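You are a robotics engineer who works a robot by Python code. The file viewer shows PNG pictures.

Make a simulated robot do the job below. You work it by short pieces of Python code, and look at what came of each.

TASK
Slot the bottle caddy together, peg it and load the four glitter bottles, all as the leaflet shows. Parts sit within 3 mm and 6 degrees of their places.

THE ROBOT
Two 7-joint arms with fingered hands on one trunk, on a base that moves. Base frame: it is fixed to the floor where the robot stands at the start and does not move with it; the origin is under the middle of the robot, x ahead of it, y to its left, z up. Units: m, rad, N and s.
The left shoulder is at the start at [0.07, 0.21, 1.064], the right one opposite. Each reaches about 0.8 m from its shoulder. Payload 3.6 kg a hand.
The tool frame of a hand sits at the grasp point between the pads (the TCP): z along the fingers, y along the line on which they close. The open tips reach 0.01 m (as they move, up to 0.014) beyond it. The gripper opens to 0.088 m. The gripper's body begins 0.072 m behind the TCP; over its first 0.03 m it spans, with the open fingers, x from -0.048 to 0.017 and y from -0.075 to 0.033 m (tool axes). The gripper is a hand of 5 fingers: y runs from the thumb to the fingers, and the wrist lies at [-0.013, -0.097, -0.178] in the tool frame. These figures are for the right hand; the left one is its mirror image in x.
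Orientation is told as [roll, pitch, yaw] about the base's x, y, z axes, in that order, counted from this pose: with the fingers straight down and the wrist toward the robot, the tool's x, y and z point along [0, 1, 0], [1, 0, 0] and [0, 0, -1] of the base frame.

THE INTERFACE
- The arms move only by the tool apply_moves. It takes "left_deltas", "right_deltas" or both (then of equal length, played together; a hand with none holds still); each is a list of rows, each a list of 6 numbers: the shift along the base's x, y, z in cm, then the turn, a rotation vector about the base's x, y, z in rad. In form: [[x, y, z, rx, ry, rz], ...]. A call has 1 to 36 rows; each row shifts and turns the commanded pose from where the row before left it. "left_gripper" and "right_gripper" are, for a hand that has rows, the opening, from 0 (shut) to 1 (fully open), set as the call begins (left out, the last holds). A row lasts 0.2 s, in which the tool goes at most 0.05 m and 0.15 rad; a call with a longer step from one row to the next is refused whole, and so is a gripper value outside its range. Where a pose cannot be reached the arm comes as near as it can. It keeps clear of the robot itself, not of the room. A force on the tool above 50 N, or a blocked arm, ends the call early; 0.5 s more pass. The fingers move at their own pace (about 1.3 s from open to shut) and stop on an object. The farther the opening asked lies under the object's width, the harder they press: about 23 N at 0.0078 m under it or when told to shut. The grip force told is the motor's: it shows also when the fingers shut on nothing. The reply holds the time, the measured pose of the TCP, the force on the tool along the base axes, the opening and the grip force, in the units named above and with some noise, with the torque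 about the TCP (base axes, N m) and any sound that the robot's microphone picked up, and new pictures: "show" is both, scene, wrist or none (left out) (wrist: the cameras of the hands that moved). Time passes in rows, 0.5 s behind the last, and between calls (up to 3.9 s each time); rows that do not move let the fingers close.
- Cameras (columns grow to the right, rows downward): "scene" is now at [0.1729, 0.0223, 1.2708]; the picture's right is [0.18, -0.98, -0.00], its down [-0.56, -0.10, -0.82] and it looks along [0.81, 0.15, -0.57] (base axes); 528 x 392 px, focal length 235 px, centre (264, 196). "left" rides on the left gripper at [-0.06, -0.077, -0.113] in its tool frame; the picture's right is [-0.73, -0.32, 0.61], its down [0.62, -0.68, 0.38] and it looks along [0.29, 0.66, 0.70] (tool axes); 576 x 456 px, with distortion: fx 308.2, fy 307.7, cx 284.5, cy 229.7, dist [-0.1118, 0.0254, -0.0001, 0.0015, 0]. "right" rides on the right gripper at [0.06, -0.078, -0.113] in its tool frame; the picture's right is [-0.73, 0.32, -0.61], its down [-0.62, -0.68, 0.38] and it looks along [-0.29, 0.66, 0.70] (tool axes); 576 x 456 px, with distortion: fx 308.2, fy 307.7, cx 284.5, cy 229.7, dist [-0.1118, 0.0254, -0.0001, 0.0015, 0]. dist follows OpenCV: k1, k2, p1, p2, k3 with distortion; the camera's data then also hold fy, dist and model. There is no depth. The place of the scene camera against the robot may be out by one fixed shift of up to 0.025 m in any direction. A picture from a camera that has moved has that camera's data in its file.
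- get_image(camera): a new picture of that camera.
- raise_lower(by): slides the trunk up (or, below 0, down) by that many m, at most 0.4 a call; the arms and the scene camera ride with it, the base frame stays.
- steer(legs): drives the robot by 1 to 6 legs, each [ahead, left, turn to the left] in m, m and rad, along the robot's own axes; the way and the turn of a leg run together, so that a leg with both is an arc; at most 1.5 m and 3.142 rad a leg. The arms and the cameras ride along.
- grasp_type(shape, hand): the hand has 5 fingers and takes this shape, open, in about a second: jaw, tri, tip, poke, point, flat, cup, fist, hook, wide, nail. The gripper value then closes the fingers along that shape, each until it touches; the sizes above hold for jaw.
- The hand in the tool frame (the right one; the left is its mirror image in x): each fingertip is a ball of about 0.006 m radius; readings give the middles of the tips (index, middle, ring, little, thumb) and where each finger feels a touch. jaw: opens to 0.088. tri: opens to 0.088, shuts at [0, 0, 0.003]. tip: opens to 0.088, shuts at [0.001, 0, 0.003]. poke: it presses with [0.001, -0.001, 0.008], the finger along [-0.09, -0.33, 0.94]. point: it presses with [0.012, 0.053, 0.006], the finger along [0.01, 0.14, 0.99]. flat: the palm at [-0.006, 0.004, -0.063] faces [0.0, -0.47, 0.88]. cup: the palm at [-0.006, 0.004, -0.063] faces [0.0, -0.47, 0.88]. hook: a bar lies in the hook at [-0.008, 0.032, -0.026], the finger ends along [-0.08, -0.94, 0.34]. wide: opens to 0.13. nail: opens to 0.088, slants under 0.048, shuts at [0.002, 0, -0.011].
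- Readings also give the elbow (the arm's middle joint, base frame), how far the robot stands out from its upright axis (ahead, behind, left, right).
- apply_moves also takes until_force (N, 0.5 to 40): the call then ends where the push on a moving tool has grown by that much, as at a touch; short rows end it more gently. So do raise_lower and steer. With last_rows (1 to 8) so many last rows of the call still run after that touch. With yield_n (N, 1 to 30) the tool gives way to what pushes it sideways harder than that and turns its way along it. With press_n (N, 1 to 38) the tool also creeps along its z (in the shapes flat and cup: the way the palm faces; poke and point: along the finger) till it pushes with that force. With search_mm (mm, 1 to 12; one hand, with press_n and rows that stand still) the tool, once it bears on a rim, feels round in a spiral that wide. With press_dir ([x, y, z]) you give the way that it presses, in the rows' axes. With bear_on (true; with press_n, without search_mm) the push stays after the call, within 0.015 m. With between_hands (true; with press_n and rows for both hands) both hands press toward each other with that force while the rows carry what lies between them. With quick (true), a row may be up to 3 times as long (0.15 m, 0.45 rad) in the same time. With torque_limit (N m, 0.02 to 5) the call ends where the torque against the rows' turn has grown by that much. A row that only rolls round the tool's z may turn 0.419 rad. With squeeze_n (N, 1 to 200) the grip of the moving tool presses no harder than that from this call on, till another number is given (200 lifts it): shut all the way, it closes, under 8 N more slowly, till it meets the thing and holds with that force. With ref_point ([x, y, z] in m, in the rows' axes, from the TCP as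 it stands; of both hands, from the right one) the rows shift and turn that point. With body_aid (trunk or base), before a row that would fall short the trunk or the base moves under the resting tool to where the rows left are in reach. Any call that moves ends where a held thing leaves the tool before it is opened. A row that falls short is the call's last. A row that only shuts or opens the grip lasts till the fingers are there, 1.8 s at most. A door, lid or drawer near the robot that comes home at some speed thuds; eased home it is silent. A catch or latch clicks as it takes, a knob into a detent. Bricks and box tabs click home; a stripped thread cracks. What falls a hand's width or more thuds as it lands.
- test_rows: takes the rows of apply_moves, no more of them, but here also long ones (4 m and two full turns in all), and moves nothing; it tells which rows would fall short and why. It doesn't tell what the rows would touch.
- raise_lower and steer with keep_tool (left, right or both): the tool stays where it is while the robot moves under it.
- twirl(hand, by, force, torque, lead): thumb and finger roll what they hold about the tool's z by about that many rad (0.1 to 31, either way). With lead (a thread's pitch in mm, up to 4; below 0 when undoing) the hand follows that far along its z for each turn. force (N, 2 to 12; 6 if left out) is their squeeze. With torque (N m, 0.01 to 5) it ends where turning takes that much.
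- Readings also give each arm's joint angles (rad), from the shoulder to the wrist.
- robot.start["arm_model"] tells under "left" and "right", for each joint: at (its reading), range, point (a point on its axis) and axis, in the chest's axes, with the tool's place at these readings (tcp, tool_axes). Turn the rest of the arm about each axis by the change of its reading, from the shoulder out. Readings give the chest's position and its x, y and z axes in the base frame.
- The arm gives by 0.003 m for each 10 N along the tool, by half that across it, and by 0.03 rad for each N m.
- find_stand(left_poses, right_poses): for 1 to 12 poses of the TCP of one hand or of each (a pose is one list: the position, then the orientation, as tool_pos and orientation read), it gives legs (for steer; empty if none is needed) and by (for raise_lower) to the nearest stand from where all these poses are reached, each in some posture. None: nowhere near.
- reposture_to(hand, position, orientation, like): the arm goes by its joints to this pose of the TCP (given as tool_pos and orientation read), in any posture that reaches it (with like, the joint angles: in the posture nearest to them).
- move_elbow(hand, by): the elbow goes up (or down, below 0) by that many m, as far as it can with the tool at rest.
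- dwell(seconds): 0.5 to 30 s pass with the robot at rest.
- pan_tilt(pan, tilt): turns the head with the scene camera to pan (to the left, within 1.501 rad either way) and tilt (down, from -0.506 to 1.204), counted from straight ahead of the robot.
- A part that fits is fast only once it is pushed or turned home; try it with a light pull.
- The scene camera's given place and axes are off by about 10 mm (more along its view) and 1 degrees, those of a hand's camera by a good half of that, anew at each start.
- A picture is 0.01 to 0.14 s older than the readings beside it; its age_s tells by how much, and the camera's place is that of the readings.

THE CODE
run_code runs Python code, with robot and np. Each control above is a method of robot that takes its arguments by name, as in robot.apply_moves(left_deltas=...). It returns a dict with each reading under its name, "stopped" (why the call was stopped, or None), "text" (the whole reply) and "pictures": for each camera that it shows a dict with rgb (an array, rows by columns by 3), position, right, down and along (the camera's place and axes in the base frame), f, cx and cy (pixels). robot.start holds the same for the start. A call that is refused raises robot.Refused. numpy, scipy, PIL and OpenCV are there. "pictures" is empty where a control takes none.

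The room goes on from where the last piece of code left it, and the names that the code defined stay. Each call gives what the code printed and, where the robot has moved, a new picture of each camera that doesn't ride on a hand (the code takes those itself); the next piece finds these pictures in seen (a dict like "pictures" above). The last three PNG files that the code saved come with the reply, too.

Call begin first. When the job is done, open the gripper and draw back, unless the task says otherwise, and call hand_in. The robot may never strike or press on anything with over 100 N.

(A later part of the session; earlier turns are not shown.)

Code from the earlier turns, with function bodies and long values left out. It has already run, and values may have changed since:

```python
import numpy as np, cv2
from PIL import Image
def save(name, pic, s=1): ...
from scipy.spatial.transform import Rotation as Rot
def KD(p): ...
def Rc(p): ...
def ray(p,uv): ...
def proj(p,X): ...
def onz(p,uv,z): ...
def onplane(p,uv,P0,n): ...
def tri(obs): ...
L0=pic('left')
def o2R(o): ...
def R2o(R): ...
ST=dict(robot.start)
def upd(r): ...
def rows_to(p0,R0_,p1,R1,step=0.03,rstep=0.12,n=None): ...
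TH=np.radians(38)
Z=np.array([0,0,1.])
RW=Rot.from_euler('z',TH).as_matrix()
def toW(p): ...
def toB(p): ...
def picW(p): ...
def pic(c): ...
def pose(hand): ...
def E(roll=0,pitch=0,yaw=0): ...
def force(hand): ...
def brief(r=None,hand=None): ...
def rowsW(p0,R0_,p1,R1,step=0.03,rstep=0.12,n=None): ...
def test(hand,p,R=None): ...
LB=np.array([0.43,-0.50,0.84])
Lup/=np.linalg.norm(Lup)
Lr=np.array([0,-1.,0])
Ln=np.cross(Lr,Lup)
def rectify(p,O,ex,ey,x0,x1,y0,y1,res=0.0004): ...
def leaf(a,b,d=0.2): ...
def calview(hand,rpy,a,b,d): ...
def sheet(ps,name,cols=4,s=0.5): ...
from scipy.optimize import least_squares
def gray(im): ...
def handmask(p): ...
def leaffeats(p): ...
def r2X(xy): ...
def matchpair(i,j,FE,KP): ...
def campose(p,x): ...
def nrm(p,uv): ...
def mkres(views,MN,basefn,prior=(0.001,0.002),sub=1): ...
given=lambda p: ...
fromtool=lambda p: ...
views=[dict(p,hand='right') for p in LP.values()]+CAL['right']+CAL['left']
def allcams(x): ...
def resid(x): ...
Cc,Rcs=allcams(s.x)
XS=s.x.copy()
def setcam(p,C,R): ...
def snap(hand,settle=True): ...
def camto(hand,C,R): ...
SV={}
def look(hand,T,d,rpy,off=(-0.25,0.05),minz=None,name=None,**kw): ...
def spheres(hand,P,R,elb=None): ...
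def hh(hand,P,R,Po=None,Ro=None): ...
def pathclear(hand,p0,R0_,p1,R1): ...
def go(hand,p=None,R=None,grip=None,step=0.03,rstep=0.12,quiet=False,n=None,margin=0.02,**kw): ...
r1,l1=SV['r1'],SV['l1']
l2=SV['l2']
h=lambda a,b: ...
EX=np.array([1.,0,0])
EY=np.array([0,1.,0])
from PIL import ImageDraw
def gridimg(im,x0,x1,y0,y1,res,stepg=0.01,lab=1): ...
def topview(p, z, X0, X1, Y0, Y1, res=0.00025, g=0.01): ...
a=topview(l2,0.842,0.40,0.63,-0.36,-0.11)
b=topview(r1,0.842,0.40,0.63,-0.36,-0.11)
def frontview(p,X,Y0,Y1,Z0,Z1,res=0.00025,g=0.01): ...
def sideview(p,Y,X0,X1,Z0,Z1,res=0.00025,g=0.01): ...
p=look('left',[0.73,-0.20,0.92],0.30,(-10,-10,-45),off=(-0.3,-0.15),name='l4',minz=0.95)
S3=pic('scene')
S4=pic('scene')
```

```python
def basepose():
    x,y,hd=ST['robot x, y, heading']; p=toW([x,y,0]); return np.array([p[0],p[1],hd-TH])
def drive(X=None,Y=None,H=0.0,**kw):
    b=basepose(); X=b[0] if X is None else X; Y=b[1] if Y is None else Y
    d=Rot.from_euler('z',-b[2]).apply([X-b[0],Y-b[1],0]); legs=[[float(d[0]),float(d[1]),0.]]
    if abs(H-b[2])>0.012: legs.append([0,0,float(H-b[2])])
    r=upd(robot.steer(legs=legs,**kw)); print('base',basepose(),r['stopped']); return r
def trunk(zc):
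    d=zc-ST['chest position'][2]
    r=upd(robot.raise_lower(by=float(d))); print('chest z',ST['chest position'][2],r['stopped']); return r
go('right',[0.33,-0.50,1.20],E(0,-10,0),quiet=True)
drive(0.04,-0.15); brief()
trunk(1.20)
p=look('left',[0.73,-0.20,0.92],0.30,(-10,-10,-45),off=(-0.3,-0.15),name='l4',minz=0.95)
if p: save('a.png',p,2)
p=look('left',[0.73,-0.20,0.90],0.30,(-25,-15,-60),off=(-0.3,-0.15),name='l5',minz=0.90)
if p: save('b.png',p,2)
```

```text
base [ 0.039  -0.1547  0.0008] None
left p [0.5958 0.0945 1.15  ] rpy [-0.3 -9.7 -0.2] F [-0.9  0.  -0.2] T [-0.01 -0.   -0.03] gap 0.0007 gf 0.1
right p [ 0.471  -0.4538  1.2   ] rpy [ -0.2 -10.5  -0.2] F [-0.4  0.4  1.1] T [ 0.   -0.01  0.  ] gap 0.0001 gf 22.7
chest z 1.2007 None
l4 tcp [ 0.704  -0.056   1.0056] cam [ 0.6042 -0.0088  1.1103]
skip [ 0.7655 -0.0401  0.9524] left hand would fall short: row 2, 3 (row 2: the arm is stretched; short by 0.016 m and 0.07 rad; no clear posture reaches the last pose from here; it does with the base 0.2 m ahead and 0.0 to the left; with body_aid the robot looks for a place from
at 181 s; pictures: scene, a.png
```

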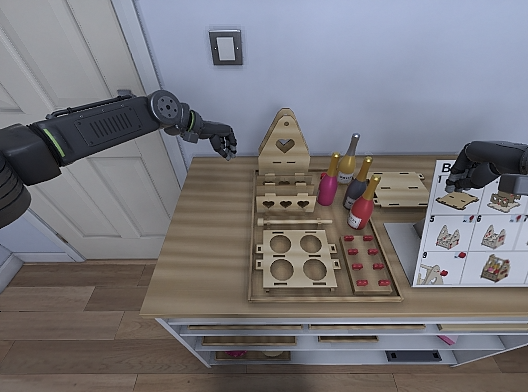

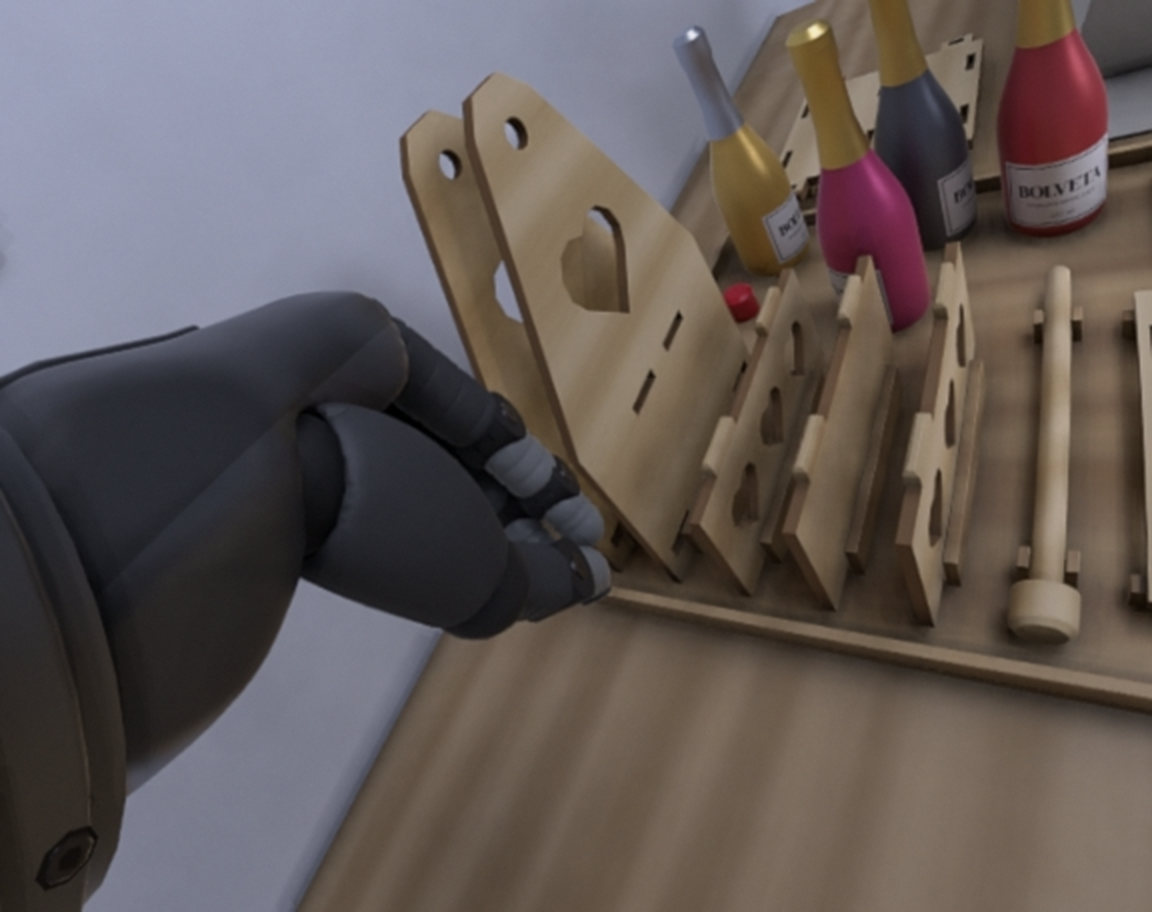

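```python
l3,l4=SV['l3'],SV['l4']
for n,obs in dict(
 w1TL=[(l3,(682,630)),(l4,(910,545))],w1BL=[(l3,(757,683)),(l4,(932,626))],w1TR=[(l3,(1015,389)),(l4,(960,243)),(r1,(613,226)),(l2,(589,203))],w1BR=[(l3,(1053,482)),(r1,(549,287)),(l2,(623,295))],
 w2TL=[(l3,(656,566)),(l4,(796,533))],w3TL=[(l3,(634,515)),(l4,(702,528))],
 s1hole=[(l3,(548,181)),(l4,(515,133)),(l2,(76,12))],s1heart=[(l3,(671,320)),(l4,(629,312)),(l2,(257,202))],s1sh=[(l3,(807,238)),(l4,(695,238)),(l2,(371,110))],
 goldtop=[(l4,(691,36)),(r1,(967,158))],pinktop=[(l4,(809,33)),(r1,(865,118)),(l3,(928,67))],cap=[(l4,(740,296)),(l3,(937,268)),(l2,(486,162))]).items():
    print(n,tri([(q,h(*u)) for q,u in obs]))
frontview(l3,0.651,-0.32,-0.10,0.81,0.93,0.0002).save('a.png')
frontview(l3,0.778,-0.32,-0.10,0.81,1.10,0.0003).save('b.png')
frontview(l4,0.778,-0.32,-0.10,0.81,1.10,0.0003).save('c.png')
```

```text
w1TL (array([ 0.6517, -0.1246,  0.903 ]), [0.8, 1.1])
w1BL (array([ 0.6516, -0.1244,  0.8339]), [0.3, 0.3])
w1TR (array([ 0.6515, -0.292 ,  0.9027]), [1.6, 0.2, 0.6, 1.1])
w1BR (array([ 0.6542, -0.2929,  0.8318]), [1.2, 1.0, 1.0])
w2TL (array([ 0.693 , -0.1244,  0.9034]), [0.8, 1.0])
w3TL (array([ 0.7348, -0.1229,  0.9025]), [1.3, 1.7])
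s1hole (array([ 0.7822, -0.2078,  1.053 ]), [0.8, 0.3, 1.0])
s1heart (array([ 0.7811, -0.207 ,  0.9551]), [0.8, 0.1, 0.9])
s1sh (array([ 0.7812, -0.2873,  0.9397]), [0.8, 1.7, 2.1])
goldtop (array([ 0.797 , -0.4121,  1.0056]), [0.5, 0.6])
pinktop (array([ 0.7058, -0.3368,  1.0058]), [1.2, 0.9, 1.4])
cap (array([ 0.8095, -0.352 ,  0.8426]), [0.7, 0.9, 0.1])
at 181 s; pictures: a.png, b.png, c.png
```

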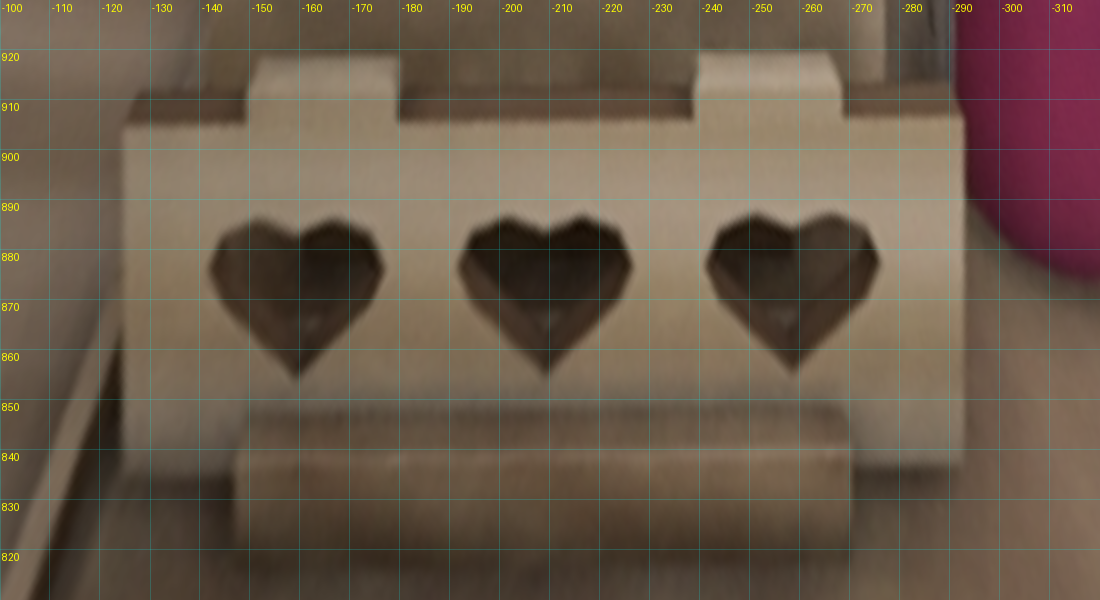

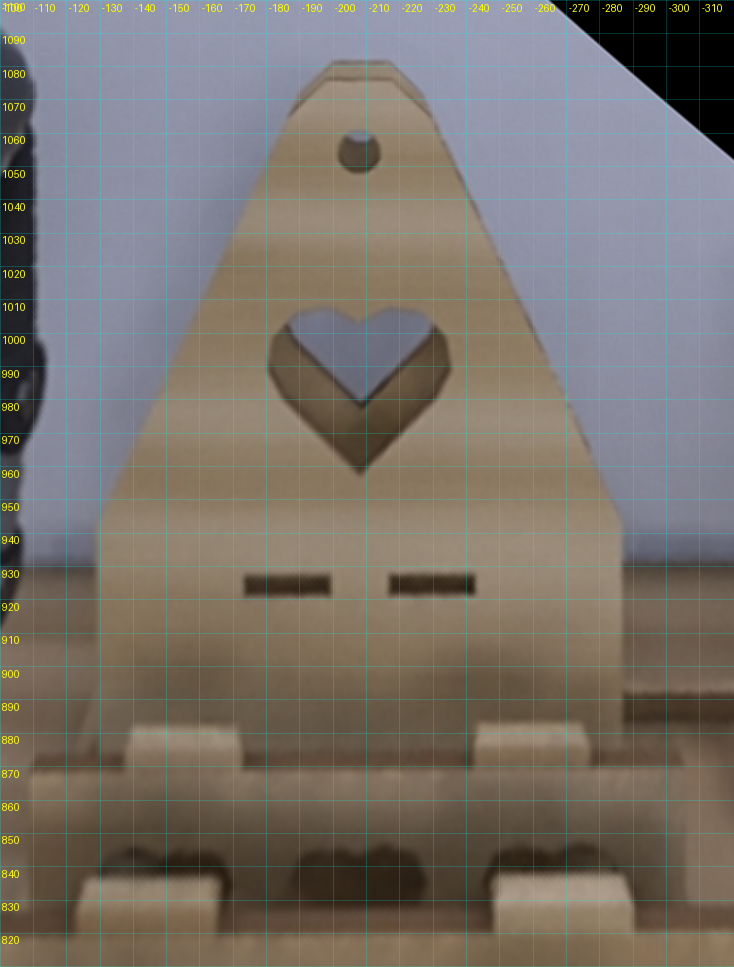

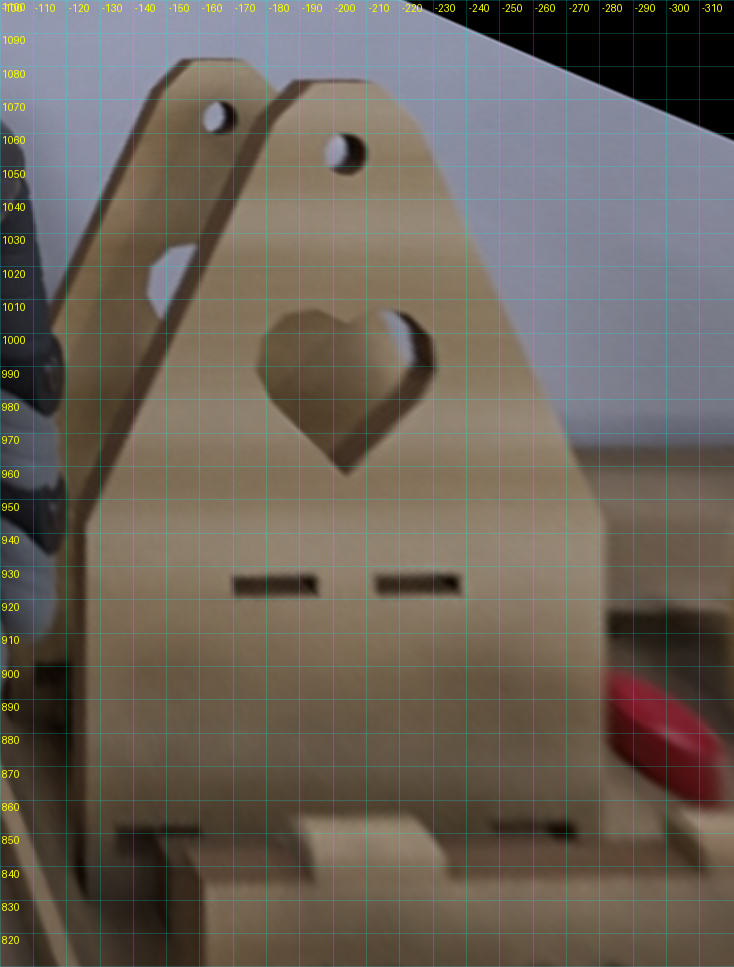

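```python
go('left',[0.58,0.03,1.12],E(0,-10,0),quiet=True)
trunk(1.32); brief()
drive(0.06,-0.56); brief()
p=look('right',[0.76,-0.60,0.85],0.36,(0,10,0),off=(-0.35,0.0),name='rb1',minz=1.05)
if p: save('a.png',p,2)
```

```text
chest z 1.3196 None
left p [0.583  0.0296 1.2379] rpy [  0.2 -10.1  -0.6] F [-0.1 -0.   0.2] T [ 0.02 -0.01  0.01] gap 0.0007 gf 0.0
right p [ 0.4715 -0.4541  1.2287] rpy [ -0.2 -10.5  -0.2] F [-0.6  1.   0.3] T [-0.03 -0.01  0.03] gap 0.0001 gf 22.6
base [ 0.0637 -0.5596  0.0018] None
left p [ 0.6024 -0.3736  1.2395] rpy [  0.1 -10.1  -0.6] F [ 0.7 -0.1  0.3] T [-0.02 -0.01 -0.03] gap 0.0007 gf 0.1
right p [ 0.4913 -0.8574  1.2311] rpy [ -0.1 -10.4  -0.4] F [0.1 0.8 0.3] T [-0.01 -0.03  0.  ] gap 0.0001 gf 22.8
rb1 tcp [ 0.6852 -0.6451  1.0709] cam [ 0.6315 -0.5893  1.185 ]
at 192 s; pictures: scene, a.png
```

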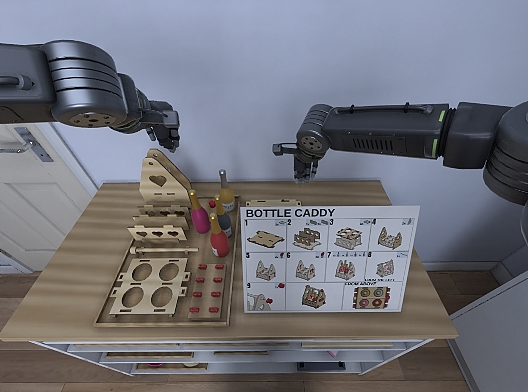

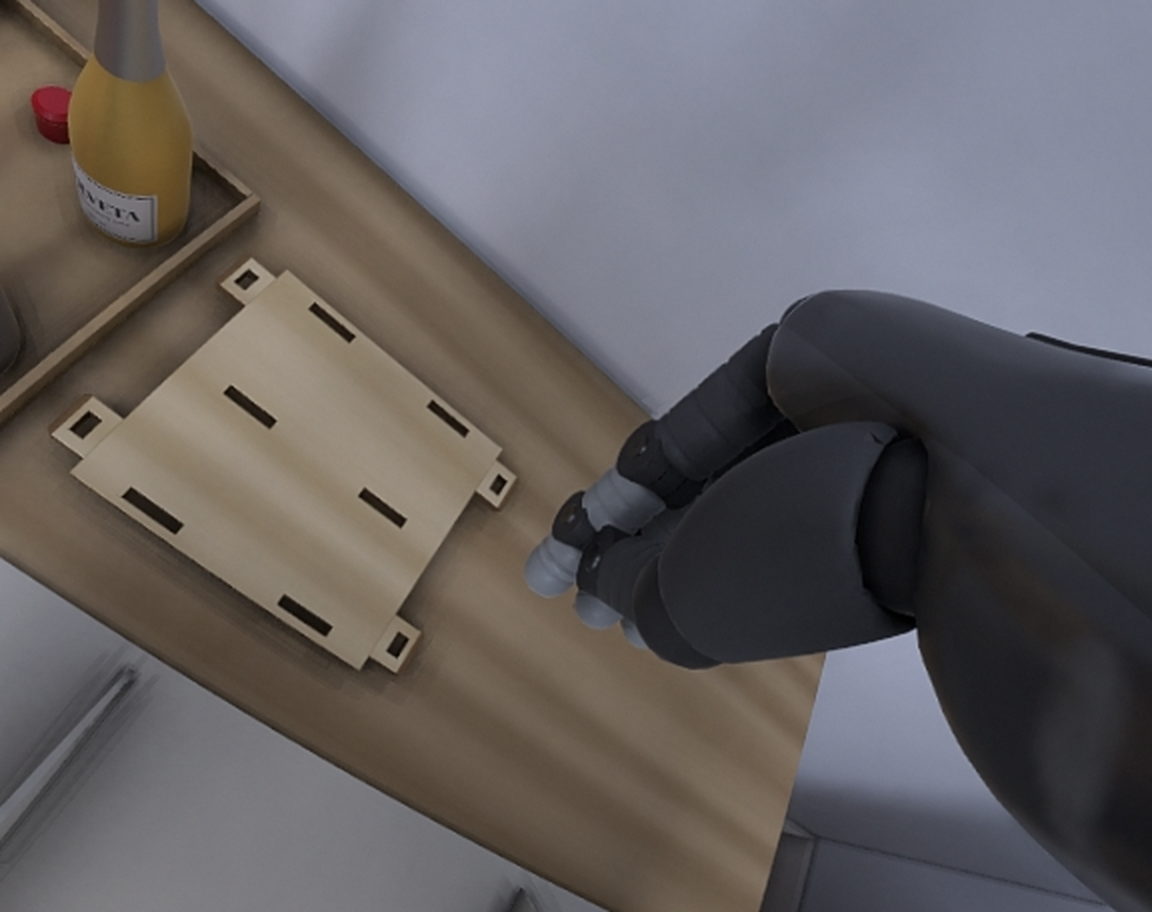

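```python
from scipy.ndimage import map_coordinates, gaussian_filter
def rect(cx,cy,w,l): return np.array([[cx-w/2,cy-l/2],[cx+w/2,cy-l/2],[cx+w/2,cy+l/2],[cx-w/2,cy+l/2]])
def segs(poly,closed=True):
    poly=np.array(poly,float); n=len(poly)
    return [(poly[i],poly[(i+1)%n]) for i in range(n if closed else n-1)]
def samp(S,ds=0.003,trim=0.001):
    P=[];T=[]
    for a,b in S:
        L=np.linalg.norm(b-a); n=max(1,int(round((L-2*trim)/ds)))
        for t in (trim+(np.arange(n)+0.5)*(L-2*trim)/n)/L: P.append(a+(b-a)*t);T.append((b-a)/L)
    return np.array(P),np.array(T)
def z3(S,z=0): return [(np.r_[a,z],np.r_[b,z]) for a,b in S]
def plate_segs(kind,sw=0.0064,sl=0.0305,tx=None):
    tx=tx or (0.022 if kind=='top' else 0.060)
    S=[]
    for sx in(-1,1): S+=segs([[sx*0.08,-0.085],[sx*0.08,0.085]],False)
    for sy in(-1,1):
        y=sy*0.085
        for a,b in[(-0.08,-tx-0.013),(-tx+0.013,tx-0.013),(tx+0.013,0.08)]: S+=segs([[a,y],[b,y]],False)
        for sx in(-1,1):
            for e in(-1,1): S+=segs([[sx*tx+e*0.013,y],[sx*tx+e*0.013,sy*0.102]],False)
            S+=segs(rect(sx*tx,sy*0.0955,0.0125,0.0075))
        for x in(-0.072,0,0.072): S+=segs(rect(x,sy*0.045,sw,sl))
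    if kind=='top':
        an=(np.arange(16)+0.5)*np.pi/8
        for sx in(-1,1):
            for sy in(-1,1): S+=segs(np.c_[sx*0.036+0.0288*np.cos(an),sy*0.04+0.0288*np.sin(an)])
    return z3(S)
def T_(x): return np.array(x[:3]),Rot.from_rotvec(x[3:6]).as_matrix()
def lum(p):
    if 'lum' not in p:
        a=p['rgb'].astype(float); p['lum']=np.log(gaussian_filter(a.mean(2),0.6)+8)
        rb=gaussian_filter(a[...,0]-a[...,2],1.0)/(gaussian_filter(a.mean(2),1.0)+10)
        p['hm']=cv2.dilate(cv2.morphologyEx((rb<0.06).astype(np.uint8),cv2.MORPH_OPEN,np.ones((3,3))),np.ones((7,7)))
    return p['lum']
def findedges(p,X,Tn,rad,usemask=True,thr=0.04):
    uv=proj(p,X);t=proj(p,X+Tn*0.0005)-uv; t/=np.linalg.norm(t,axis=1)[:,None]+1e-9; n=np.c_[-t[:,1],t[:,0]]
    s=np.arange(-rad,rad+.01,0.25); L=lum(p); prof=0
    for o in(-1,0,1):
        G=uv[:,None]+n[:,None]*s[None,:,None]+o*t[:,None]
        prof=prof+map_coordinates(L,[G[...,1]+0,G[...,0]],order=1,mode='nearest')/3
    prof=np.exp(prof); g=np.abs(np.gradient(gaussian_filter(prof,(0,1.5)),axis=1))*4/prof.mean(1,keepdims=True)
    gw=g*np.exp(-0.5*(s/(rad*0.8))**2); k=gw.argmax(1); idx=np.arange(len(k))
    for _ in range(3):
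        k=np.clip(k,1,len(s)-2); k=k+(g[idx,k+1]>g[idx,k])-((g[idx,k-1]>g[idx,k])&(g[idx,k+1]<=g[idx,k])).astype(int)
    ok=(k>0)&(k<len(s)-1); k=np.clip(k,1,len(s)-2); ok&=g[idx,k]>thr
    a,b,c=g[idx,k-1],g[idx,k],g[idx,k+1]; off=s[k]+0.25*np.clip(0.5*(a-c)/(a-2*b+c-1e-9),-1,1)
    H,W=L.shape; ok&=(uv[:,0]>3)&(uv[:,0]<W-4)&(uv[:,1]>3)&(uv[:,1]<H-4)&(((X-p['position'])@p['along'])>0.02)
    ok&=np.linalg.norm(((X-p['position'])@Rc(p))[:,:2],axis=1)<1.5*((X-p['position'])@p['along'])
    if usemask: ok&=p['hm'][np.clip(uv[:,1].astype(int),0,H-1),np.clip(uv[:,0].astype(int),0,W-1)]==0
    return uv+n*off[:,None],n,ok
def fit(ps,model,P,R,rads=(8,5,3,2,2),prior=(0.02,0.02,0.02,0.2,0.2,0.2),usemask=True,verbose=True,vis=None):
    # model: (pts,tangents) or function(cam position in part frame)->(pts,tangents); pose P,R in W
    P=np.array(P,float);x=np.zeros(6)
    for rad in rads:
        Rr=Rot.from_rotvec(x[3:]).as_matrix()@R; D=[]
        for p in ps:
            M,Tn=model(Rr.T@(p['position']-P-x[:3])) if callable(model) else model
            X=P+x[:3]+M@Rr.T; e,n,ok=findedges(p,X,Tn@Rr.T,rad,usemask)
            if vis is not None: ok&=vis(p,X)
            D.append((p,M[ok],e[ok],n[ok]))
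        def f(x):
            Rr=Rot.from_rotvec(x[3:]).as_matrix()@R
            return np.concatenate([((proj(p,P+x[:3]+M@Rr.T)-e)*n).sum(1) for p,M,e,n in D if len(M)>1]+[x/np.array(prior)])
        sc=max(0.3,rad/5)
        def fr(x):
            r=f(x); a=r[:-6]; return np.r_[np.sign(a)*sc*np.sqrt(np.log1p((a/sc)**2)),r[-6:]]
        s=least_squares(fr,x,x_scale=[.001]*3+[.01]*3,max_nfev=30);x=s.x
    r=f(x)[:-6]; Pn,Rn=P+x[:3],Rot.from_rotvec(x[3:]).as_matrix()@R
    if verbose: print('fit',(Pn*1000).round(1),'rpy',Rot.from_matrix(Rn).as_euler('xyz',degrees=True).round(2),'n',len(r),'inl',(np.abs(r)<0.7).sum(),'med',np.median(np.abs(r)).round(2))
    return Pn,Rn
def overlay(p,items,name=None,s=2,crop=None):
    im=Image.fromarray(p['rgb'].astype(np.uint8))
    x0,y0=0,0
    if crop is not None: x0,y0,x1,y1=[int(v) for v in crop]; im=im.crop((x0,y0,x1,y1))
    im=im.resize((int(im.width*s),int(im.height*s)),Image.BICUBIC); d=ImageDraw.Draw(im)
    cols=[(0,255,0),(0,255,255),(255,0,255),(255,255,0),(255,255,255)]
    for k,(model,P,R) in enumerate(items):
        M=(model(R.T@(p['position']-P)) if callable(model) else model)[0]
        X=P+M@R.T; X=X[(X-p['position'])@p['along']>0.02]
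        for u,v in (proj(p,X)-[x0,y0]+0.5)*s-0.5: d.rectangle([u-0.5,v-0.5,u+0.5,v+0.5],fill=cols[k%5])
    if name: im.save(name)
    return im
def Rz(a): return Rot.from_euler('z',a,degrees=True).as_matrix()
MTOP=samp(plate_segs('top'))
for q in(r1,l1,l2): fit([q],MTOP,[0.5003,-0.2298,0.842],Rz(0.45),rads=(4,3,2,2))
TOP=fit([r1,l1,l2],MTOP,[0.5003,-0.2298,0.842],Rz(0.45),rads=(4,3,2,2))
rb1=SV['rb1']
p=look('right',[0.76,-0.60,0.85],0.33,(15,5,25),off=(-0.35,0.0),name='rb2',minz=1.02)
rb2=SV.get('rb2'); save('a.png',rb2,2)
topview(rb1,0.842,0.64,0.88,-0.73,-0.46).save('b.png')
```

```text
fit [ 499.9 -229.3  842.9] rpy [-0.07 -0.13  0.49] n 557 inl 557 med 0.06
fit [ 499.5 -230.   843.4] rpy [-0.04 -0.17  0.55] n 542 inl 542 med 0.07
fit [ 500.1 -229.9  842.6] rpy [ 0.01 -0.03  0.51] n 554 inl 554 med 0.08
fit [ 500.  -229.8  842.7] rpy [ 0.04 -0.31  0.52] n 1654 inl 1623 med 0.16
rb2 tcp [ 0.726  -0.7174  1.0194] cam [ 0.6582 -0.7202  1.1393]
at 194 s; pictures: scene, a.png, b.png
```

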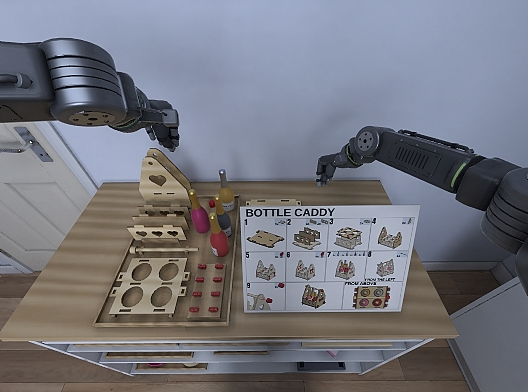

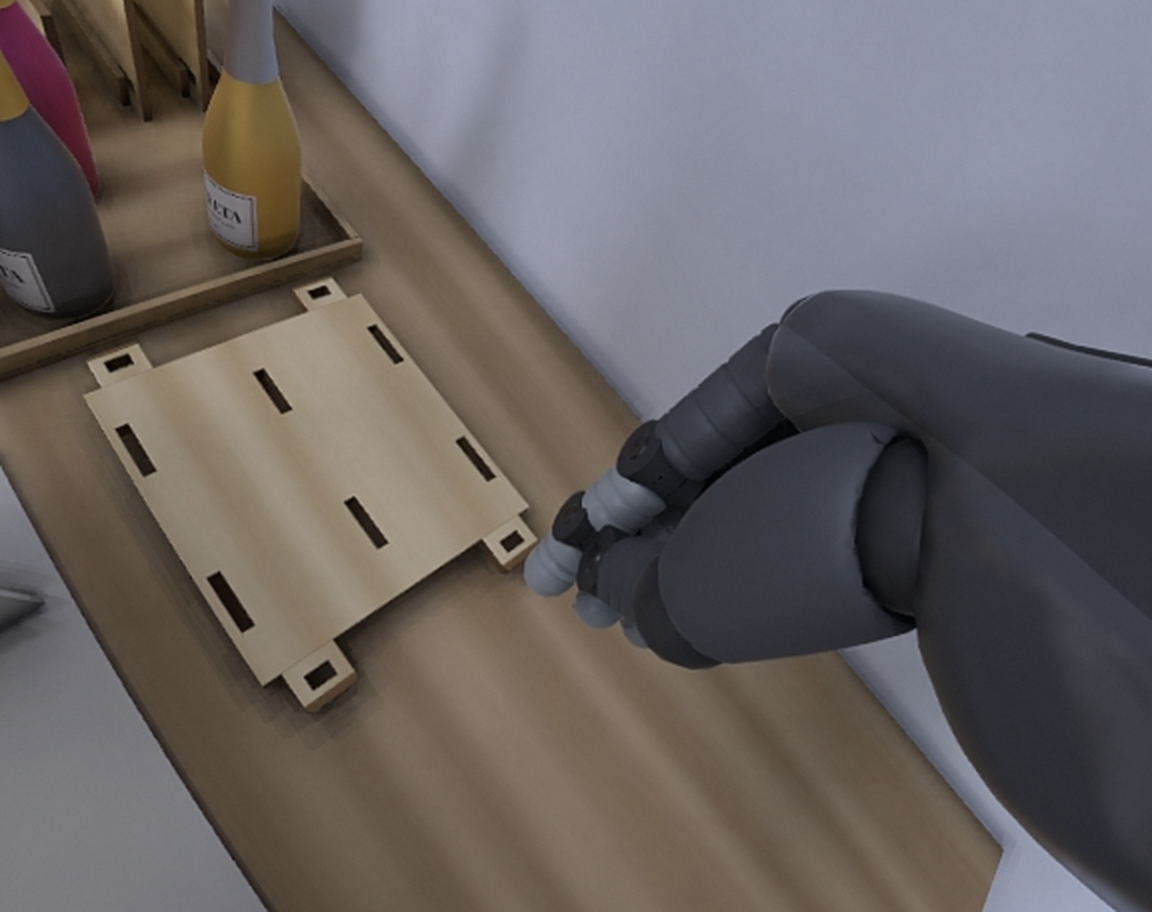

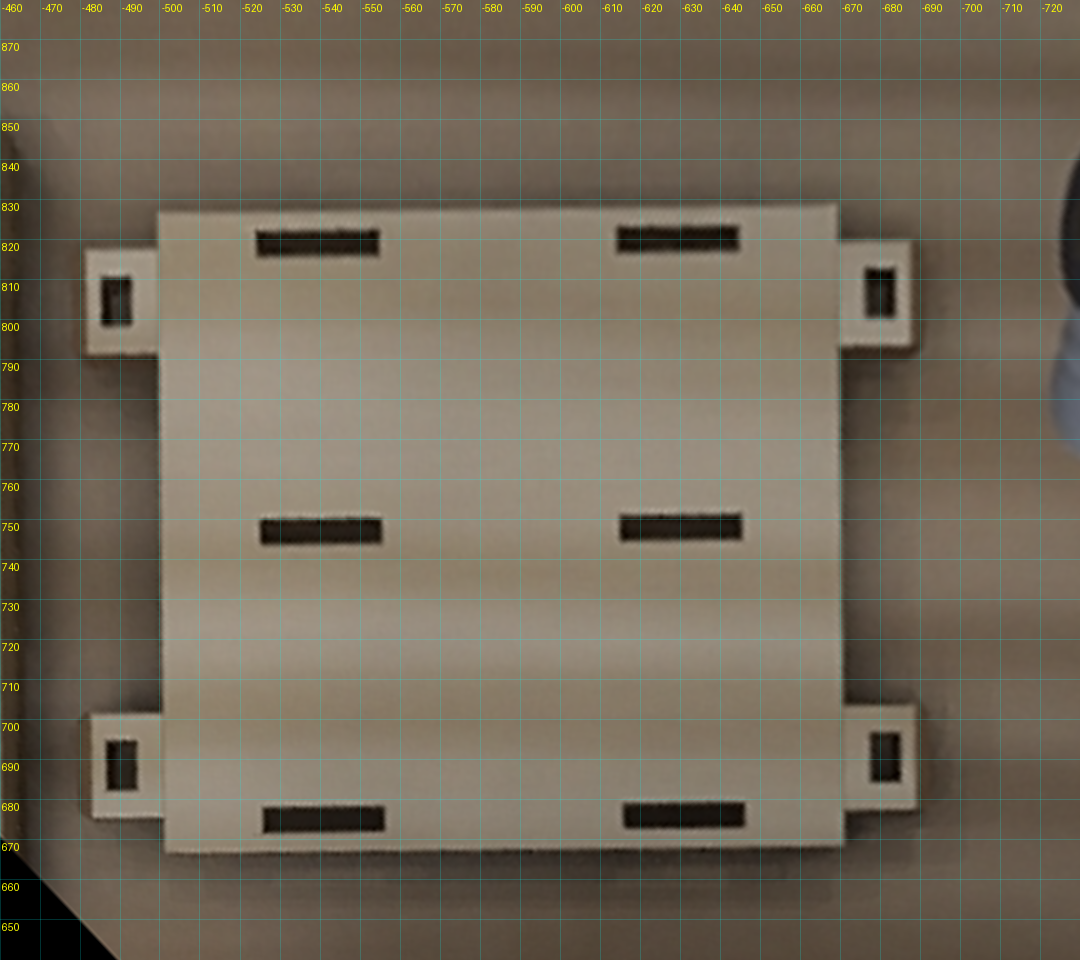

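```python
MBASE=samp(plate_segs('base',tx=0.058))
fit([rb1],MBASE,[0.7475,-0.5854,0.842],Rz(0.6),rads=(4,3,2,2));fit([rb2],MBASE,[0.7475,-0.5854,0.842],Rz(0.6),rads=(4,3,2,2))
BASE=fit([rb1,rb2],MBASE,[0.7475,-0.5854,0.842],Rz(0.6),rads=(4,3,2,2))
nL=Ln+XS[12]*Lr+XS[13]*Lup;nL/=np.linalg.norm(nL); PL0=LB+0.2*Lr+0.15*Lup+XS[14]*Ln
v=setcam(dict(views[7+6+7]),Cc[7+6+7],Rcs[7+6+7])
save('a.png',v,2)
print('trayBR',tri([(rb1,h(259,204)),(rb2,h(361,241))]))
print('leaflet foot edge',onz(rb1,np.array([h(0,553),h(605,905)]),0.822),onz(rb2,np.array([h(0,465),h(268,905)]),0.822))
print('table back/right',onz(rb2,np.array([h(1003,848),h(984,905),h(275,8)]),0.82))
for nm,obs in dict(gold=[(l4,(691,36)),(r1,(967,158))],silver=[(r1,(955,270))]).items():
    if len(obs)==1: print(nm,onz(obs[0][0],h(*obs[0][1]),1.0058))
print('red',onz(picW(L0),h(612,62),1.0058),'silver',onz(picW(L0),h(523,95),1.0058),'pink',onz(picW(L0),h(442,210),1.0058))
```

```text
fit [ 747.8 -585.1  841.8] rpy [-0.05 -0.03  0.61] n 378 inl 378 med 0.05
fit [ 748.6 -584.3  841.4] rpy [0.07 0.01 0.55] n 378 inl 378 med 0.06
fit [ 747.9 -584.8  842.3] rpy [-0.2   0.14  0.58] n 756 inl 684 med 0.27
trayBR (array([ 0.8511, -0.4595,  0.8409]), [1.2, 1.1])
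leaflet foot edge [[ 0.6222 -0.5007  0.822 ]
 [ 0.6272 -0.8972  0.822 ]] [[ 0.6219 -0.5068  0.822 ]
 [ 0.6254 -0.7443  0.822 ]]
table back/right [[ 0.9609 -1.0379  0.82  ]
 [ 0.917  -1.0391  0.82  ]
 [ 0.9506 -0.1481  0.82  ]]
silver [ 0.6864 -0.4164  1.0058]
red [ 0.6192 -0.4199  1.0058] silver [ 0.6879 -0.4215  1.0058] pink [ 0.7116 -0.3438  1.0058]
at 194 s; pictures: a.png
```

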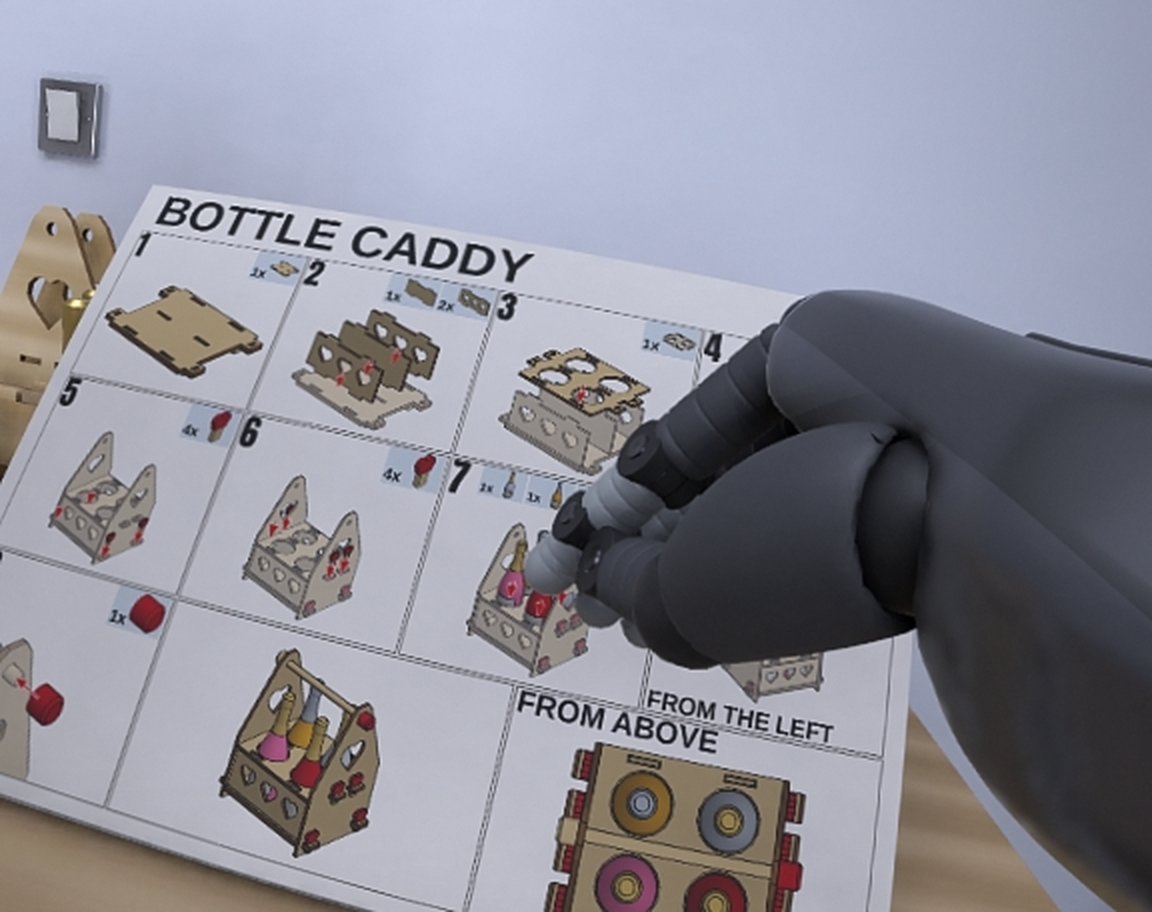

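```python
print('leaflet TL',onplane(v,h(153,186),PL0,nL),'right edge',onplane(v,h(912,640),PL0,nL))
AM=robot.start['arm_model']
def fk(hand,q):
    m=AM[hand];pt=np.array(m['point']);ax=np.array(m['axis']);ax/=np.linalg.norm(ax,axis=1)[:,None]
    R=np.eye(3);t=np.zeros(3);pts=[];axs=[]
    for i in range(7):
        pts.append(R@pt[i]+t);axs.append(R@ax[i])
        Ri=Rot.from_rotvec(ax[i]*(q[i]-m['at'][i])).as_matrix()
        t=R@(pt[i]-Ri@pt[i])+t;R=R@Ri
    return R@np.array(m['tcp'])+t,R@np.array(m['tool_axes']).T,np.array(pts),np.array(axs)
def chest(): return toW(ST['chest position']),RW.T@np.array(ST['chest axes']).T
def fkW(hand,q,ch=None):
    c,Rch=ch or chest();P,R,pts,axs=fk(hand,q);return c+Rch@P,Rch@R,c+pts@Rch.T,axs@Rch.T
for hd in('left','right'):
    P,R,pts,_=fkW(hd,ST[hd+'_joint angles']);print(P-pose(hd)[0],pts[3]-toW(ST[hd+'_elbow']))
# obstacles: boxes (centre,half,R) 
OBS={}
def box(lo,hi): lo=np.array(lo,float);hi=np.array(hi,float);return((lo+hi)/2,(hi-lo)/2,np.eye(3))
OBS['table']=box([0.365,-1.04,0],[0.96,0.129,0.82]);OBS['wall']=box([0.955,-2,0],[1.2,2,2.5])
ul=np.cross(nL,Lr);ul/=np.linalg.norm(ul)
TL=onplane(v,h(153,186),PL0,nL)
OBS['leaflet']=(TL+0.21*Lr-0.1485*ul-0.002*nL,np.array([0.21,0.1485,0.003]),np.array([Lr,ul,nL]).T)
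OBS['leafstand']=box([0.5,-0.85,0.82],[0.6,-0.56,0.95])
BOT=dict(gold=(0.797,-0.412),pink=(0.706,-0.337),silver=(0.686,-0.416),red=(0.617,-0.415))
for k,(x,y) in BOT.items():
    OBS[k]=box([x-.027,y-.027,0.82],[x+.027,y+.027,0.93]);OBS[k+'n']=box([x-.013,y-.013,0.93],[x+.013,y+.013,1.007])
for k,x in dict(w1=0.655,w2=0.697,w3=0.738).items(): OBS[k]=box([x-.004,-0.294,0.82],[x+.004,-0.123,0.91])
for k,x in dict(s1=0.785,s2=0.827).items():
    OBS[k]=box([x-.004,-0.288,0.82],[x+.004,-0.127,0.97]);OBS[k+'m']=box([x-.004,-0.275,0.97],[x+.004,-0.14,1.02]);OBS[k+'t']=box([x-.004,-0.25,1.02],[x+.004,-0.165,1.076])
OBS['rimL']=box([0.394,-0.114,0.82],[0.851,-0.108,0.841]);OBS['rimR']=box([0.394,-0.462,0.82],[0.851,-0.455,0.841]);OBS['rimF']=box([0.394,-0.462,0.82],[0.401,-0.108,0.841])
def sdf(X,b):
    q=np.abs((X-b[0])@b[2])-b[1];return np.linalg.norm(np.maximum(q,0),axis=-1)+np.minimum(q.max(-1),0)
HF=np.array([[-0.014,0.0,-0.055,0.036],[-0.014,-0.025,-0.085,0.036],[-0.014,-0.055,-0.12,0.042],[-0.013,-0.097,-0.178,0.05],[0.06,-0.08,-0.12,0.028],[0.03,-0.09,-0.145,0.025]])
def armsph(hand,P,R,elb=None,sh=None):
    hf=HF.copy()
    if hand=='left':hf[:,0]*=-1
    c=P+hf[:,:3]@R.T;out=[np.c_[c,hf[:,3]]];names=['palm','palm2','body','wrist','cam','bracket']
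    if elb is not None:
        ts=np.linspace(0.1,1,10);out.append(np.c_[c[3]+(elb-c[3])*ts[:,None],np.where(ts<0.75,0.047,0.06)]);names+=['fore']*10
        if sh is not None: out.append(np.c_[elb+(sh-elb)*ts[:,None],np.full(10,0.062)]);names+=['upper']*10
    return np.vstack(out),names
def clear(hand,P=None,R=None,elb=None,sh=None,skip=(),k=3):
    if P is None:
        P,R=pose(hand);_,_,pts,_=fkW(hand,ST[hand+'_joint angles']);elb,sh=pts[3],pts[1]
    S,names=armsph(hand,P,R,elb,sh);res=[]
    for n,b in OBS.items():
        if n in skip:continue
        d=sdf(S[:,:3],b)-S[:,3];i=d.argmin();res.append((round(float(d[i]),3),n,names[i]))
    return sorted(res)[:k]
print(clear('right'),clear('left'))
def ik(hand,P,R,q0,ch,elb_pref=None):
    rg=np.array(AM[hand]['range'])
    def f(q):
        p,r,pts,_=fkW(hand,q,ch)
        e=[(p-P)*100,Rot.from_matrix(r@R.T).as_rotvec()*20,(q-q0)*0.02]
        if elb_pref is not None:e.append((pts[3]-elb_pref)*0.5)
        return np.concatenate(e)
    s=least_squares(f,np.clip(q0,rg[:,0]+1e-3,rg[:,1]-1e-3),bounds=(rg[:,0],rg[:,1]),max_nfev=60)
    return s.x,np.linalg.norm(s.fun[:6])
G=np.array([0.748+0.062,-0.585-0.0915,0.839])
for H,bx,by,cz,pit in [(0,0.08,-0.8,1.25,0),(-30,0.04,-0.7,1.3,0),(-45,0.04,-0.62,1.33,0),(-45,0.04,-0.7,1.36,0),(-45,0.04,-0.7,1.33,10),(-60,0.05,-0.65,1.38,0),(-90,0.09,-0.6,1.38,0),(-90,0.09,-0.5,1.36,0)]:
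    ch=(np.array([bx,by,cz]),Rz(H));R=E(0,pit,0)
    for up in(np.array([0.5,-0.4,1.3]),np.array([0.5,-0.6,1.6])):
        q,e=ik('left',G,R,np.array(ST['left_joint angles']),ch,up);p,r,pts,_=fkW('left',q,ch)
        print(H,bx,by,cz,pit,'err %.2f'%e,q.round(2),pts[3].round(2),clear('left',p,r,pts[3],pts[1],skip=('table',),k=1))
```

```text
leaflet TL [ 0.5778 -0.4986  1.0827] right edge [ 0.5041 -0.9172  0.9488]
[-0.0032 -0.0005  0.0006] [ 0.0016  0.0009 -0.0021]
[-0.0021 -0.0023  0.0002] [ 0.0027  0.0011 -0.0021]
[(0.077, 'leaflet', 'cam'), (0.149, 'leafstand', 'palm'), (0.177, 'wall', 'palm')] [(0.214, 'leaflet', 'palm'), (0.253, 'redn', 'palm'), (0.263, 'silvern', 'palm')]
0 0.08 -0.8 1.25 0 err 1.34 [ 1.23 -0.04 -2.22  0.19  1.83 -0.47  0.45] [ 0.43 -0.63  1.13] [(-0.039, 'leaflet', 'fore')]
0 0.08 -0.8 1.25 0 err 1.34 [ 1.23 -0.05 -2.22  0.19  1.83 -0.47  0.45] [ 0.43 -0.63  1.13] [(-0.039, 'leaflet', 'fore')]
-30 0.04 -0.7 1.3 0 err 0.00 [ 1.16  0.49 -2.01  0.5   1.3  -0.46  1.03] [ 0.48 -0.57  1.18] [(-0.024, 'leaflet', 'fore')]
-30 0.04 -0.7 1.3 0 err 0.00 [ 1.26  0.41 -2.57  0.5   1.79 -0.33  1.04] [ 0.49 -0.59  1.19] [(-0.017, 'leaflet', 'fore')]
-45 0.04 -0.62 1.33 0 err 0.00 [ 1.04  0.69 -1.88  0.6   1.04 -0.49  1.34] [ 0.51 -0.55  1.2 ] [(-0.007, 'leaflet', 'fore')]
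-45 0.04 -0.62 1.33 0 err 0.00 [ 1.21  0.58 -2.57  0.6   1.5  -0.32  1.47] [ 0.52 -0.58  1.22] [(0.002, 'leaflet', 'fore')]
-45 0.04 -0.7 1.36 0 err 0.00 [ 0.94  0.77 -1.9   0.55  1.11 -0.32  1.28] [ 0.51 -0.59  1.21] [(-0.003, 'leaflet', 'fore')]
-45 0.04 -0.7 1.36 0 err 0.00 [ 1.1   0.68 -2.57  0.55  1.5  -0.17  1.45] [ 0.51 -0.62  1.23] [(0.004, 'leaflet', 'fore')]
-45 0.04 -0.7 1.33 10 err 0.00 [ 1.02  0.79 -1.89  0.49  1.69 -0.49  0.68] [ 0.52 -0.6   1.2 ] [(0.011, 'leaflet', 'fore')]
-45 0.04 -0.7 1.33 10 err 0.00 [ 1.17  0.7  -2.56  0.49  2.41 -0.36  0.52] [ 0.52 -0.62  1.21] [(0.019, 'leaflet', 'fore')]
-60 0.05 -0.65 1.38 0 err 0.01 [ 0.74  1.01 -1.78  0.73  0.77 -0.33  1.76] [ 0.54 -0.59  1.24] [(0.018, 'leaflet', 'fore')]
-60 0.05 -0.65 1.38 0 err 0.00 [ 1.01  0.91 -2.51  0.73  0.74 -0.2   2.31] [ 0.55 -0.62  1.25] [(0.025, 'leaflet', 'fore')]
-90 0.09 -0.6 1.38 0 err 0.00 [-0.61  1.27 -0.68  1.02  0.19 -0.34  2.62] [ 0.59 -0.62  1.28] [(0.044, 'leaflet', 'fore')]
-90 0.09 -0.6 1.38 0 err 0.00 [-0.23  1.34 -1.26  1.02  0.04 -0.32  3.  ] [ 0.59 -0.65  1.28] [(0.047, 'leaflet', 'fore')]
-90 0.09 -0.5 1.36 0 err 0.00 [ 0.56  1.36 -1.95  1.06  0.55 -0.38  2.57] [ 0.6  -0.61  1.28] [(0.047, 'leaflet', 'fore')]
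-90 0.09 -0.5 1.36 0 err 0.00 [ 0.85  1.32 -2.38  1.06  0.49 -0.34  2.79] [ 0.59 -0.63  1.28] [(0.046, 'leaflet', 'fore')]
at 194 s; pictures: none, as the robot has not moved
```

```python
go('right',[0.73,-0.72,1.16],E(0,0,10),quiet=True)
go('right',[0.52,-0.78,1.22],E(0,-10,0),quiet=True)
TIPS={}
def setgrip(hand,g,**kw):
    r=upd(robot.apply_moves(**{hand+'_deltas':[[0,0,0,0,0,0]],hand+'_gripper':float(g)},**kw)); return r
for sh in('jaw','tri','tip','nail'):
    upd(robot.grasp_type(shape=sh,hand='right'))
    for g in(0.6,0.4,0.25,0.1):
        setgrip('right',g);upd(robot.dwell(seconds=0.5))
        TIPS[(sh,g)]=np.array(ST['right_fingertips']); print(sh,g,ST['right_finger_gap'],(TIPS[(sh,g)]*1000).round(1).tolist())
```

```text
jaw 0.6 0.053 [[4.7, 31.9, 3.6], [-8.6, 33.9, 3.0], [-22.8, 32.7, -0.7], [-35.2, 35.4, -9.8], [0.2, -33.6, 2.5]]
jaw 0.4 0.0356 [[5.0, 23.1, 2.6], [-8.6, 24.4, 3.2], [-22.8, 23.9, -0.6], [-35.8, 25.8, -10.5], [0.2, -24.9, 1.7]]
jaw 0.25 0.0203 [[4.9, 17.5, 3.6], [-8.6, 16.8, 3.9], [-23.3, 17.0, 0.1], [-35.6, 18.8, -9.9], [-0.4, -17.9, 3.1]]
jaw 0.1 0.0082 [[5.0, 10.6, 4.3], [-9.3, 9.3, 4.0], [-22.9, 10.9, 0.8], [-36.1, 13.7, -9.6], [-0.1, -11.3, 2.2]]
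tri 0.6 0.0531 [[7.5, 31.7, 3.3], [-6.4, 32.3, 3.4], [-21.7, -6.4, -46.7], [-31.1, -7.3, -52.7], [1.5, -33.4, 2.4]]
tri 0.4 0.0364 [[7.1, 23.0, 3.4], [-8.0, 24.4, 3.5], [-21.7, -6.4, -46.7], [-29.6, -7.1, -52.3], [-0.2, -24.6, 2.0]]
tri 0.25 0.0199 [[8.7, 17.3, 4.2], [-8.5, 16.7, 3.8], [-21.4, -5.9, -46.3], [-29.6, -7.1, -52.3], [-0.4, -17.9, 2.6]]
tri 0.1 0.009 [[6.8, 9.8, 3.7], [-8.7, 9.9, 2.9], [-21.4, -5.9, -46.3], [-29.6, -7.1, -52.3], [0.0, -10.8, 2.5]]
tip 0.6 0.0523 [[-0.5, 31.8, 2.8], [-7.0, -3.2, -39.9], [-21.4, -6.4, -47.2], [-31.0, -7.8, -52.1], [-0.2, -32.8, 2.6]]
tip 0.4 0.034 [[-0.2, 23.0, 3.9], [-6.7, -2.7, -39.0], [-21.1, -5.5, -46.0], [-31.2, -7.2, -51.4], [0.3, -24.3, 2.9]]
tip 0.25 0.0213 [[-0.3, 16.7, 3.3], [-7.0, -3.4, -39.7], [-21.6, -5.5, -46.9], [-29.8, -6.9, -52.1], [0.0, -16.8, 1.8]]
tip 0.1 0.0099 [[1.7, 10.2, 3.3], [-7.0, -3.4, -39.7], [-21.6, -5.5, -46.9], [-29.8, -6.9, -52.1], [0.0, -12.0, 1.9]]
nail 0.6 0.0538 [[-0.4, 31.5, -6.7], [-7.0, -3.4, -39.7], [-20.9, -5.7, -46.2], [-30.7, -7.5, -51.9], [1.1, -32.7, -8.4]]
nail 0.4 0.0349 [[1.4, 23.6, -9.5], [-6.0, -3.3, -38.0], [-20.9, -5.7, -46.2], [-30.9, -7.1, -51.5], [1.1, -23.6, -11.9]]
nail 0.25 0.0218 [[2.0, 16.8, -10.8], [-6.5, -3.3, -39.5], [-20.9, -6.0, -46.6], [-29.7, -7.2, -51.9], [0.2, -17.6, -10.9]]
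nail 0.1 0.0091 [[2.3, 11.4, -10.3], [-7.4, -3.1, -40.3], [-20.4, -5.7, -45.3], [-31.0, -7.0, -50.6], [2.1, -11.2, -12.0]]
at 230 s; pictures: scene
```

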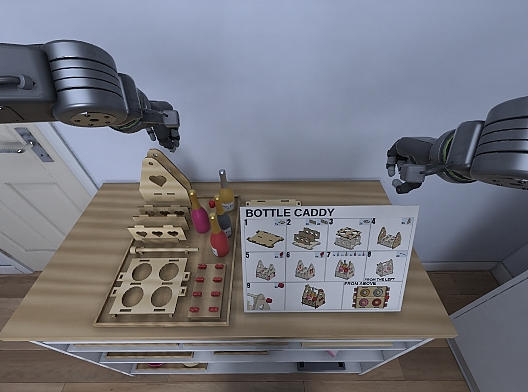

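```python
upd(robot.grasp_type(shape='jaw',hand='right'));setgrip('right',0.2)
trunk(1.38)
drive(0.02,-0.60)
r=upd(robot.pan_tilt(pan=-1.45,tilt=0.75));brief()
```

```text
chest z 1.3802 None
base [ 0.0142 -0.6028 -0.0002] None
left p [ 0.5603 -0.4162  1.2991] rpy [  0.1 -10.   -0.8] F [0.1 0.1 0.1] T [-0.02  0.01 -0.02] gap 0.0007 gf 0.1
right p [ 0.4772 -0.8183  1.2788] rpy [ -0.1 -10.    0. ] F [0.2 0.3 0.6] T [-0.    0.01 -0.01] gap 0.0185 gf 0.1
at 238 s; pictures: scene
```

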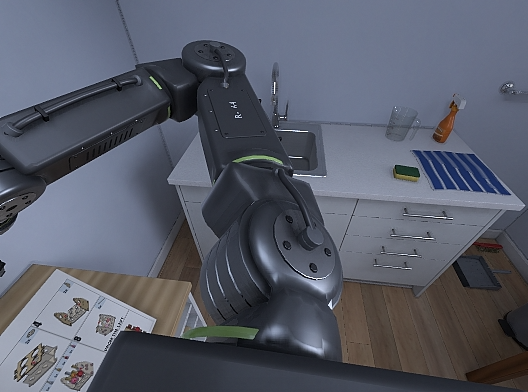

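```python
r=upd(robot.steer(legs=[[0,0,float(np.radians(-75))]]));print(basepose(),r['stopped']);brief()
upd(robot.pan_tilt(pan=0.9,tilt=0.75))
print(ST['left_joint angles'],ST['stands out'])
print(test('left',[0.66,-0.66,1.22],E(0,0,0)))
```

```text
[ 0.0157 -0.5955 -1.3202] None
left p [ 0.3332 -1.0762  1.2989] rpy [  0.1 -10.1 -76. ] F [ 0.2 -0.3  0.5] T [ 0.04  0.01 -0.01] gap 0.0007 gf 0.1
right p [-0.0761 -1.0974  1.2787] rpy [ -0.2 -10.1 -75.3] F [-0.6 -0.   0.6] T [-0.02  0.02  0.  ] gap 0.0185 gf 0.0
[2.299, 0.874, -2.18, 2.093, 1.129, -1.025, 1.354] [0.577, 0.267, 0.504, 0.553]
left hand would fall short: row 4, 5, 6, 7, 8, 9, 10, 11 (row 4: joint 3, 6 at its end (1 is at the shoulder); short by 0.011 m and 0.035 rad; another posture of the arm reaches the last pose; with body_aid the robot looks for a place from which the rows are in reach)
left fingertips at the last pose, as now bent (base frame): [[0.934, -0.115, 1.217], [0.925, -0.104, 1.217], [0.917, -0.093, 1.22], [0.91, -0.081, 1.23], [0.922, -0.118, 1.218]]
at 244 s; pictures: scene
```

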